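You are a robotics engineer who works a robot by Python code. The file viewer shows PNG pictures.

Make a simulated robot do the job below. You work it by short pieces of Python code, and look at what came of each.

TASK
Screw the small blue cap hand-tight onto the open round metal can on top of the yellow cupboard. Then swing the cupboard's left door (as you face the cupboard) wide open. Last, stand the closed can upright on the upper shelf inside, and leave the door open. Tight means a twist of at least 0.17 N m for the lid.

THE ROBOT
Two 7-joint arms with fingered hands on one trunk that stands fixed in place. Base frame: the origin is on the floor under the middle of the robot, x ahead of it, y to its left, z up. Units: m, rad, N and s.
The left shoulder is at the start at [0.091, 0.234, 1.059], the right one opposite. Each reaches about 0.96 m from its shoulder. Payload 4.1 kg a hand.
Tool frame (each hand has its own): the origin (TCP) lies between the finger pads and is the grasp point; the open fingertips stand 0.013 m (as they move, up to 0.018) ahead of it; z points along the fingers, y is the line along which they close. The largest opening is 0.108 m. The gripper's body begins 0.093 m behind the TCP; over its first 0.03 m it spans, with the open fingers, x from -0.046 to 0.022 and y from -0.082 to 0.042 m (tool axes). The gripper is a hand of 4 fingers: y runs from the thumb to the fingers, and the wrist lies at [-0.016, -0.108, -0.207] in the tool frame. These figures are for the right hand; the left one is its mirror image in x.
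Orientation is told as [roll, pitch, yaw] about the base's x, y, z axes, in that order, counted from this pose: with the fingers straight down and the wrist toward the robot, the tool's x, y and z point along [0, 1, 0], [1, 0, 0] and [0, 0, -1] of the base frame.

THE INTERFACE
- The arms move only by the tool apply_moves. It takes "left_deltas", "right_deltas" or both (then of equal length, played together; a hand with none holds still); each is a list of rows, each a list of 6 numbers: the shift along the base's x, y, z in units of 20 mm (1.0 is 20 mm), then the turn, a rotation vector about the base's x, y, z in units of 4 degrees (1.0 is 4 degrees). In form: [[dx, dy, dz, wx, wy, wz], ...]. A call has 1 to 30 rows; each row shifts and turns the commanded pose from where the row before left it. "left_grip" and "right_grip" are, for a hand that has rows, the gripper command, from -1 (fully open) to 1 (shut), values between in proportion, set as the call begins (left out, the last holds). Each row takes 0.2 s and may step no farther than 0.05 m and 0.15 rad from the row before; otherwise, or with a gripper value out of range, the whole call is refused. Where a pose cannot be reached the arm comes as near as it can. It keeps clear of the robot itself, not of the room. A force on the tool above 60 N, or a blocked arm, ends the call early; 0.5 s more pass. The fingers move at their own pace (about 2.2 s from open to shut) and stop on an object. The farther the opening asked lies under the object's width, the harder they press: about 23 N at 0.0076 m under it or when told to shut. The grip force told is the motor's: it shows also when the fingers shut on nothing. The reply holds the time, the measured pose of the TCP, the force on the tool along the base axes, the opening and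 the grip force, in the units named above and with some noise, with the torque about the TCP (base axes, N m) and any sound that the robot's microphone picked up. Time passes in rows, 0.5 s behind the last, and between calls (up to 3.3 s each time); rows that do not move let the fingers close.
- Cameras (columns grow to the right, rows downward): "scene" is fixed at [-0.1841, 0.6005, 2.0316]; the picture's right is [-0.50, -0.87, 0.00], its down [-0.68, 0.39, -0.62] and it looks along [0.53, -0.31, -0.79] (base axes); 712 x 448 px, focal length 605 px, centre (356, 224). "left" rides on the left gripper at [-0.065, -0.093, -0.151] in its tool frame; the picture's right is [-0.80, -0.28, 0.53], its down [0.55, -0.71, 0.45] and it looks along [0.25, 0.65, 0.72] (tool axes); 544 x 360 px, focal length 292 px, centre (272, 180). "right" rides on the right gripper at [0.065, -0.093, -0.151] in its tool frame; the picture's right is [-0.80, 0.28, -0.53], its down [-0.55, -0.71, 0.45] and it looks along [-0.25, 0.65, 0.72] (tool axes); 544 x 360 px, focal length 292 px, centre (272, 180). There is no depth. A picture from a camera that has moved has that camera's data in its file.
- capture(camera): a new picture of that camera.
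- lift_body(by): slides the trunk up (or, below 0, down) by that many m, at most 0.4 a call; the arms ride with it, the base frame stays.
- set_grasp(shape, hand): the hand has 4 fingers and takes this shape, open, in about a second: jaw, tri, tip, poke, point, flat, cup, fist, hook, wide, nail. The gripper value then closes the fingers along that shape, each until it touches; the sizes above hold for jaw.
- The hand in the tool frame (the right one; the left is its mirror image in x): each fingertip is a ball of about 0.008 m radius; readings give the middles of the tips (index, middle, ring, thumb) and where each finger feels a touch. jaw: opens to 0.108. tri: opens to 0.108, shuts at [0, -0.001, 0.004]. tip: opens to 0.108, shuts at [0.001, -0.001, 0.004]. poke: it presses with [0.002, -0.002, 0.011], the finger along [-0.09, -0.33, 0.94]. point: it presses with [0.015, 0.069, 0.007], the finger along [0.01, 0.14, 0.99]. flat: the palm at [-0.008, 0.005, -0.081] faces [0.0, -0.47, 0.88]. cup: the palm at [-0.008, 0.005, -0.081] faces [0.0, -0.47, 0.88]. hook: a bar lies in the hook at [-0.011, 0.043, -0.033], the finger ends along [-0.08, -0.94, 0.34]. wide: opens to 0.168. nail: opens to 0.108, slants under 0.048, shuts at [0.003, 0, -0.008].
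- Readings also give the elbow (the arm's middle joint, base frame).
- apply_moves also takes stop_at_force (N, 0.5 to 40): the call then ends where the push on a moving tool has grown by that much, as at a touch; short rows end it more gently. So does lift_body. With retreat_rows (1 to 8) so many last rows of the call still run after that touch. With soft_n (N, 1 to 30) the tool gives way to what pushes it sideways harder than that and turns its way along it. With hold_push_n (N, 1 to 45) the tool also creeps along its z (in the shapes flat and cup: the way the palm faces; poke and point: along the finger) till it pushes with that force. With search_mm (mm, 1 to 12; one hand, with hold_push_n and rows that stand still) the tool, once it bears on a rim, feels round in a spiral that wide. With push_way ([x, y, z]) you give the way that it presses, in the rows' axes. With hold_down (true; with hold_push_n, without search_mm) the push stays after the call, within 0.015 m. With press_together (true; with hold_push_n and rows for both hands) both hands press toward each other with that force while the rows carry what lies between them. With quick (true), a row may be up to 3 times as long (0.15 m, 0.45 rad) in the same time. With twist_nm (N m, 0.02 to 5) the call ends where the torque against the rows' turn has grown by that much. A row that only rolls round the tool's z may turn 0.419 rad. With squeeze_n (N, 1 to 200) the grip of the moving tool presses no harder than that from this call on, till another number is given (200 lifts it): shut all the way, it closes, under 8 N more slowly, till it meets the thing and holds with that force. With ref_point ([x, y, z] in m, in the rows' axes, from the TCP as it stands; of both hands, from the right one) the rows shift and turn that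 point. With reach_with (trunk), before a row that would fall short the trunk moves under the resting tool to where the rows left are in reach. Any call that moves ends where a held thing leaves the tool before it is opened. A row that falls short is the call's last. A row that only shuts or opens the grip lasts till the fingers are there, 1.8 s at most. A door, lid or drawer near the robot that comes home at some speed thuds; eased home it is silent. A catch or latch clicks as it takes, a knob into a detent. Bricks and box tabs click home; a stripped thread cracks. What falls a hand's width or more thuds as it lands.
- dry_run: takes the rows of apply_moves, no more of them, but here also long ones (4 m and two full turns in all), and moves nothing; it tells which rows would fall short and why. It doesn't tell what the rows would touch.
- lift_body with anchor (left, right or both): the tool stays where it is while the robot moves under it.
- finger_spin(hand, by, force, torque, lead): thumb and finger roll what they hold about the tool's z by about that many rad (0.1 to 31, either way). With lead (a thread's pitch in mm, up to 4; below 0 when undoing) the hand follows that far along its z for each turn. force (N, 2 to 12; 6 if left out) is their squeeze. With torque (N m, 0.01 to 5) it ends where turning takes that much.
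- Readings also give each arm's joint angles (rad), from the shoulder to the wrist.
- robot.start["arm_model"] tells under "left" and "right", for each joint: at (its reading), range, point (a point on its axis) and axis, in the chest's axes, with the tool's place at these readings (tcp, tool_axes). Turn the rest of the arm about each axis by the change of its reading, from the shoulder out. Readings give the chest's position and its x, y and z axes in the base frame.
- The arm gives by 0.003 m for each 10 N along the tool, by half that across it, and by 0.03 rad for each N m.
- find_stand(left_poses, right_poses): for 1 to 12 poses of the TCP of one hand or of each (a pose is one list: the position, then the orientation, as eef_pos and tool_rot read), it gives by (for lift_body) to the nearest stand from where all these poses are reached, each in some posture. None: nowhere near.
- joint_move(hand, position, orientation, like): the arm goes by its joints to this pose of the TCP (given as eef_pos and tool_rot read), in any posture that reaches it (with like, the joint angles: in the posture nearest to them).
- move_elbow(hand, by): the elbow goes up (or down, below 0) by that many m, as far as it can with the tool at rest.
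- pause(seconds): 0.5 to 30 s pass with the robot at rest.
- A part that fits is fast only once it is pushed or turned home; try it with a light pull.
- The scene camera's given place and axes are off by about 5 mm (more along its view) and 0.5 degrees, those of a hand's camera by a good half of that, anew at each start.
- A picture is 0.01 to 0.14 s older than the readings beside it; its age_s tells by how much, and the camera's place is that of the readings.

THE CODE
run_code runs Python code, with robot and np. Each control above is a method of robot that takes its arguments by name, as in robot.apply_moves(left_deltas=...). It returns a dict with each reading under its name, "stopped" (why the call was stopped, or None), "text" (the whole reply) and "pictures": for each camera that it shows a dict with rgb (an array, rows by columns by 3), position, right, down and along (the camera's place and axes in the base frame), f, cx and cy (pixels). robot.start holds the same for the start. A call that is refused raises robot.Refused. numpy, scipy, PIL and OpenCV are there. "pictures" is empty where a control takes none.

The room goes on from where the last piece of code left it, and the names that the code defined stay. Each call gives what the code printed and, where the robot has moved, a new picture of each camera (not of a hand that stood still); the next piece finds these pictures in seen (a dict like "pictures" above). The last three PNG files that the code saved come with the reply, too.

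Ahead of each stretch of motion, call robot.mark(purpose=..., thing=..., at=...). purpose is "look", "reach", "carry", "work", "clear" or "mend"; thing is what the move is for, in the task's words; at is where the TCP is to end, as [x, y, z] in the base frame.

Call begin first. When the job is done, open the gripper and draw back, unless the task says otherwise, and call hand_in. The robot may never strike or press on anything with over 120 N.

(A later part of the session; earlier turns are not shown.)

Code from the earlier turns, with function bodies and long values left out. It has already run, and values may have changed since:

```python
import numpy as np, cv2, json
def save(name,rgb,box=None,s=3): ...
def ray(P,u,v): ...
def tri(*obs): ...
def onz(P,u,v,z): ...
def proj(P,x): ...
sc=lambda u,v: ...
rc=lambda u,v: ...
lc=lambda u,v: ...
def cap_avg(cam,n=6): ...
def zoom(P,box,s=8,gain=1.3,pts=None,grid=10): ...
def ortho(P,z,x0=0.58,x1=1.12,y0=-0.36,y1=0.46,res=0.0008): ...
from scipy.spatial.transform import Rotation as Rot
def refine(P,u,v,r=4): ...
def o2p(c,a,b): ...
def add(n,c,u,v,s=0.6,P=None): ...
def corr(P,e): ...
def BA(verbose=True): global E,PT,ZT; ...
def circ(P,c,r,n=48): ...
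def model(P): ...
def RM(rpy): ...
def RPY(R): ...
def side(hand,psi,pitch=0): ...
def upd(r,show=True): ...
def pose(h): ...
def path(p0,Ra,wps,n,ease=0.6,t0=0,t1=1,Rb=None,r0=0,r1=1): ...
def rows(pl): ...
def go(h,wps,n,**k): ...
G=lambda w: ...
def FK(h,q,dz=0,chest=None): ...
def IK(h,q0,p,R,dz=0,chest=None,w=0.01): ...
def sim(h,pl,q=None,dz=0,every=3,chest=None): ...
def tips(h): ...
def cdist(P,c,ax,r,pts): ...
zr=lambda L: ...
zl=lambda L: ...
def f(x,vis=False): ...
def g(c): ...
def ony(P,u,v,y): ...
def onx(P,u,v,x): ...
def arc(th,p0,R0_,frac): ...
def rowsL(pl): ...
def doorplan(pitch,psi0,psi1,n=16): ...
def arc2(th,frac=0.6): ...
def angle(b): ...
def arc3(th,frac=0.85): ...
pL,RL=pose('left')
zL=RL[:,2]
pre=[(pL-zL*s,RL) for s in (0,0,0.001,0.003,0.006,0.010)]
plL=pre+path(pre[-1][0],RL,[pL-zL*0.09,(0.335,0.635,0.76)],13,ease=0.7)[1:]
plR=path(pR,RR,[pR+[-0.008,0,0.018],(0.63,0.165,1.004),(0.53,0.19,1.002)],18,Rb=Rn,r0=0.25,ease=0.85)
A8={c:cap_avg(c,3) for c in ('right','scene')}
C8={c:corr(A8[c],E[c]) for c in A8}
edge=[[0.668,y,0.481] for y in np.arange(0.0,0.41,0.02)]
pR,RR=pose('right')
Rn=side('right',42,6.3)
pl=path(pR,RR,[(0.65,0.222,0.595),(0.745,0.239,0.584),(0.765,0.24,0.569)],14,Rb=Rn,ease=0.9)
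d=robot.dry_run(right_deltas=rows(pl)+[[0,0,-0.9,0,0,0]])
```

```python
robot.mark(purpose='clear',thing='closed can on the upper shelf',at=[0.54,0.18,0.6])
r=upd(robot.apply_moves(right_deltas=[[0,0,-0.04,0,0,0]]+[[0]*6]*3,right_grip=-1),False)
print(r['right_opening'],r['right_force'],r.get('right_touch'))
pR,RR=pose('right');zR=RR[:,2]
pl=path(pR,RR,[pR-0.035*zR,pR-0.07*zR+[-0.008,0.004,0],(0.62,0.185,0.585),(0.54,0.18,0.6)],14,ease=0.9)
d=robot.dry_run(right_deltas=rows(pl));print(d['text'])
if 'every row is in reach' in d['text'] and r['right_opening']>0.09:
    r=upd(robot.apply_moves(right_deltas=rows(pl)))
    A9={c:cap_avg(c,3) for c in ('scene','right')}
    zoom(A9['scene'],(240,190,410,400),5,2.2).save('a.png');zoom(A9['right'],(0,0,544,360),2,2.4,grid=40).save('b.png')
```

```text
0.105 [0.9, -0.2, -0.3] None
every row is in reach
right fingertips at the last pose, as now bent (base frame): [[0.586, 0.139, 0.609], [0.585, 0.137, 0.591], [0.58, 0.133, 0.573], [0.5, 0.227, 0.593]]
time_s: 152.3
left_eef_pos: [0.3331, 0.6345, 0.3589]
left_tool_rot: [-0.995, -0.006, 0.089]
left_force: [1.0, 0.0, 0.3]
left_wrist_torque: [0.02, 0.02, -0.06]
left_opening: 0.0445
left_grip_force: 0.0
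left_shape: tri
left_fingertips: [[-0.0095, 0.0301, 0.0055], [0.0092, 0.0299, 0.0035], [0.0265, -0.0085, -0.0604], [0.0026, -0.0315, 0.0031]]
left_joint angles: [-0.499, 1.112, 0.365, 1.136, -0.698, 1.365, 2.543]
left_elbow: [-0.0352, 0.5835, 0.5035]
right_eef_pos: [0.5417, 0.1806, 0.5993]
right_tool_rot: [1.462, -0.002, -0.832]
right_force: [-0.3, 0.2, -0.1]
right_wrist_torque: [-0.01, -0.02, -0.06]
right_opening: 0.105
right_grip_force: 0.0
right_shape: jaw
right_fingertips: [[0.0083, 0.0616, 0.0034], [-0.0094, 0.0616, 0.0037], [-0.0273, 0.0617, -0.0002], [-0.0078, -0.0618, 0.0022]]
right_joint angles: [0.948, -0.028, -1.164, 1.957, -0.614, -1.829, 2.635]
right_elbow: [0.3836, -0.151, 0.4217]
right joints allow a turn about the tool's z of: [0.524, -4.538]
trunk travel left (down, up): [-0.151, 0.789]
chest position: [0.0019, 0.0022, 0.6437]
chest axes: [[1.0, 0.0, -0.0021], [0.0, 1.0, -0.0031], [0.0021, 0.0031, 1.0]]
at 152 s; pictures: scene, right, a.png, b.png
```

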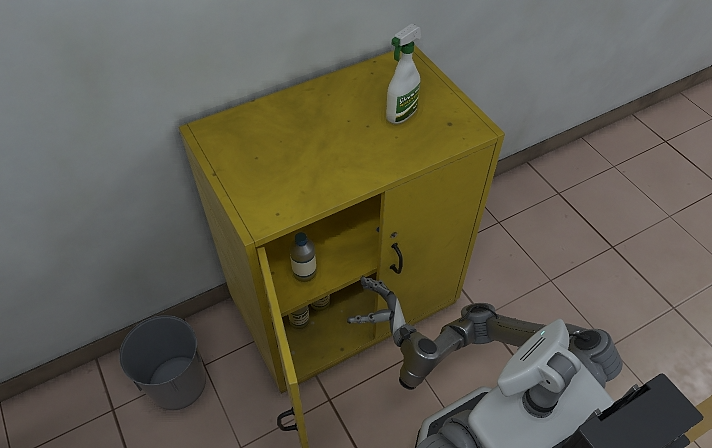

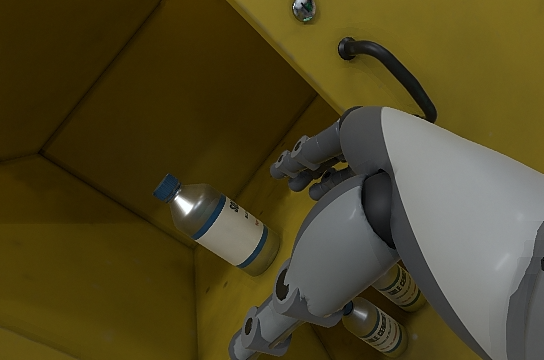

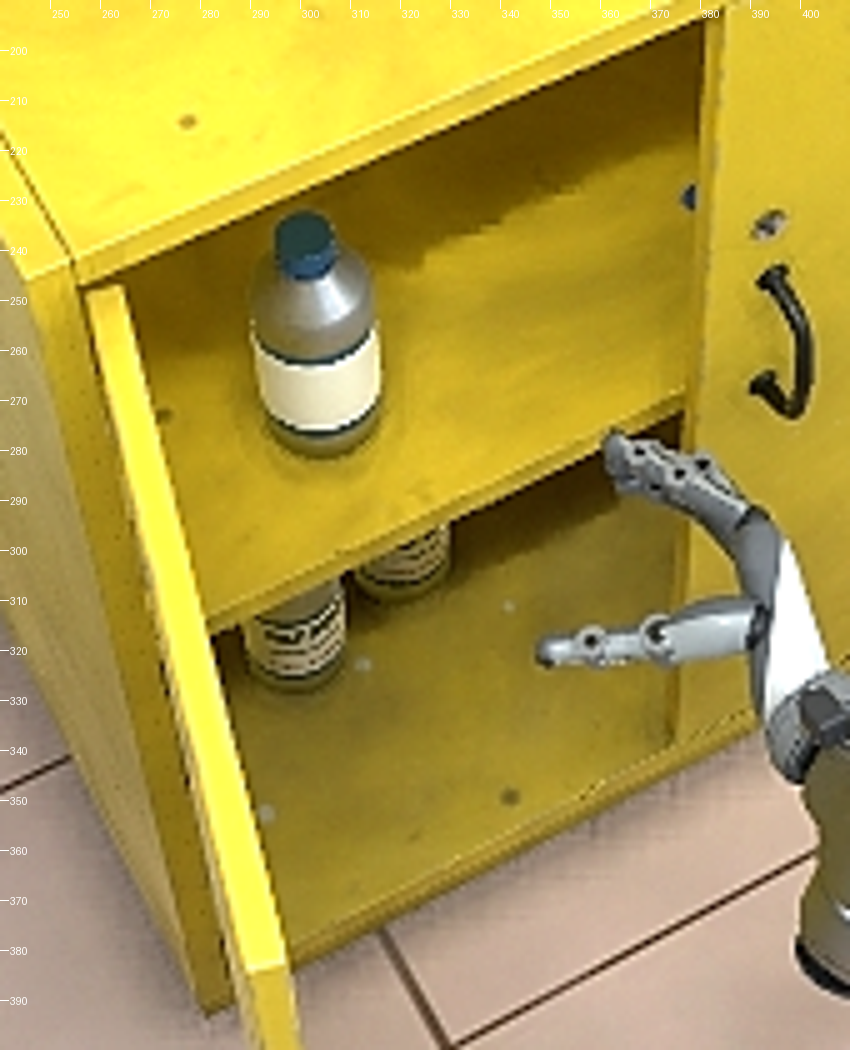

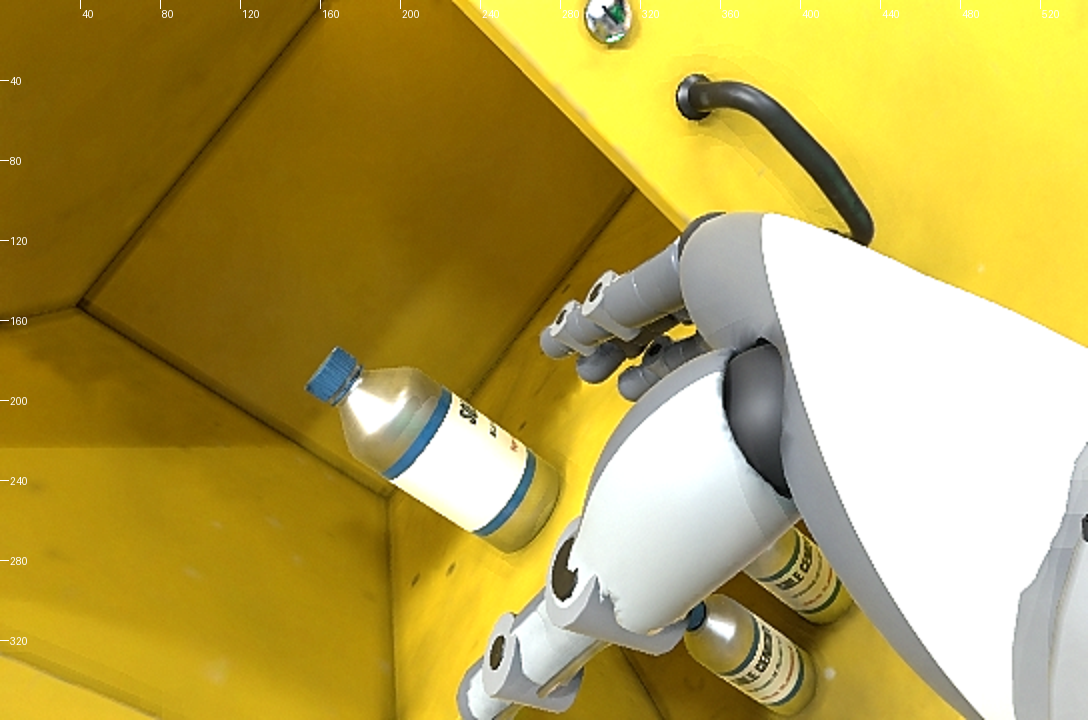

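Request:
hand_in()

```text
Handed in.
```

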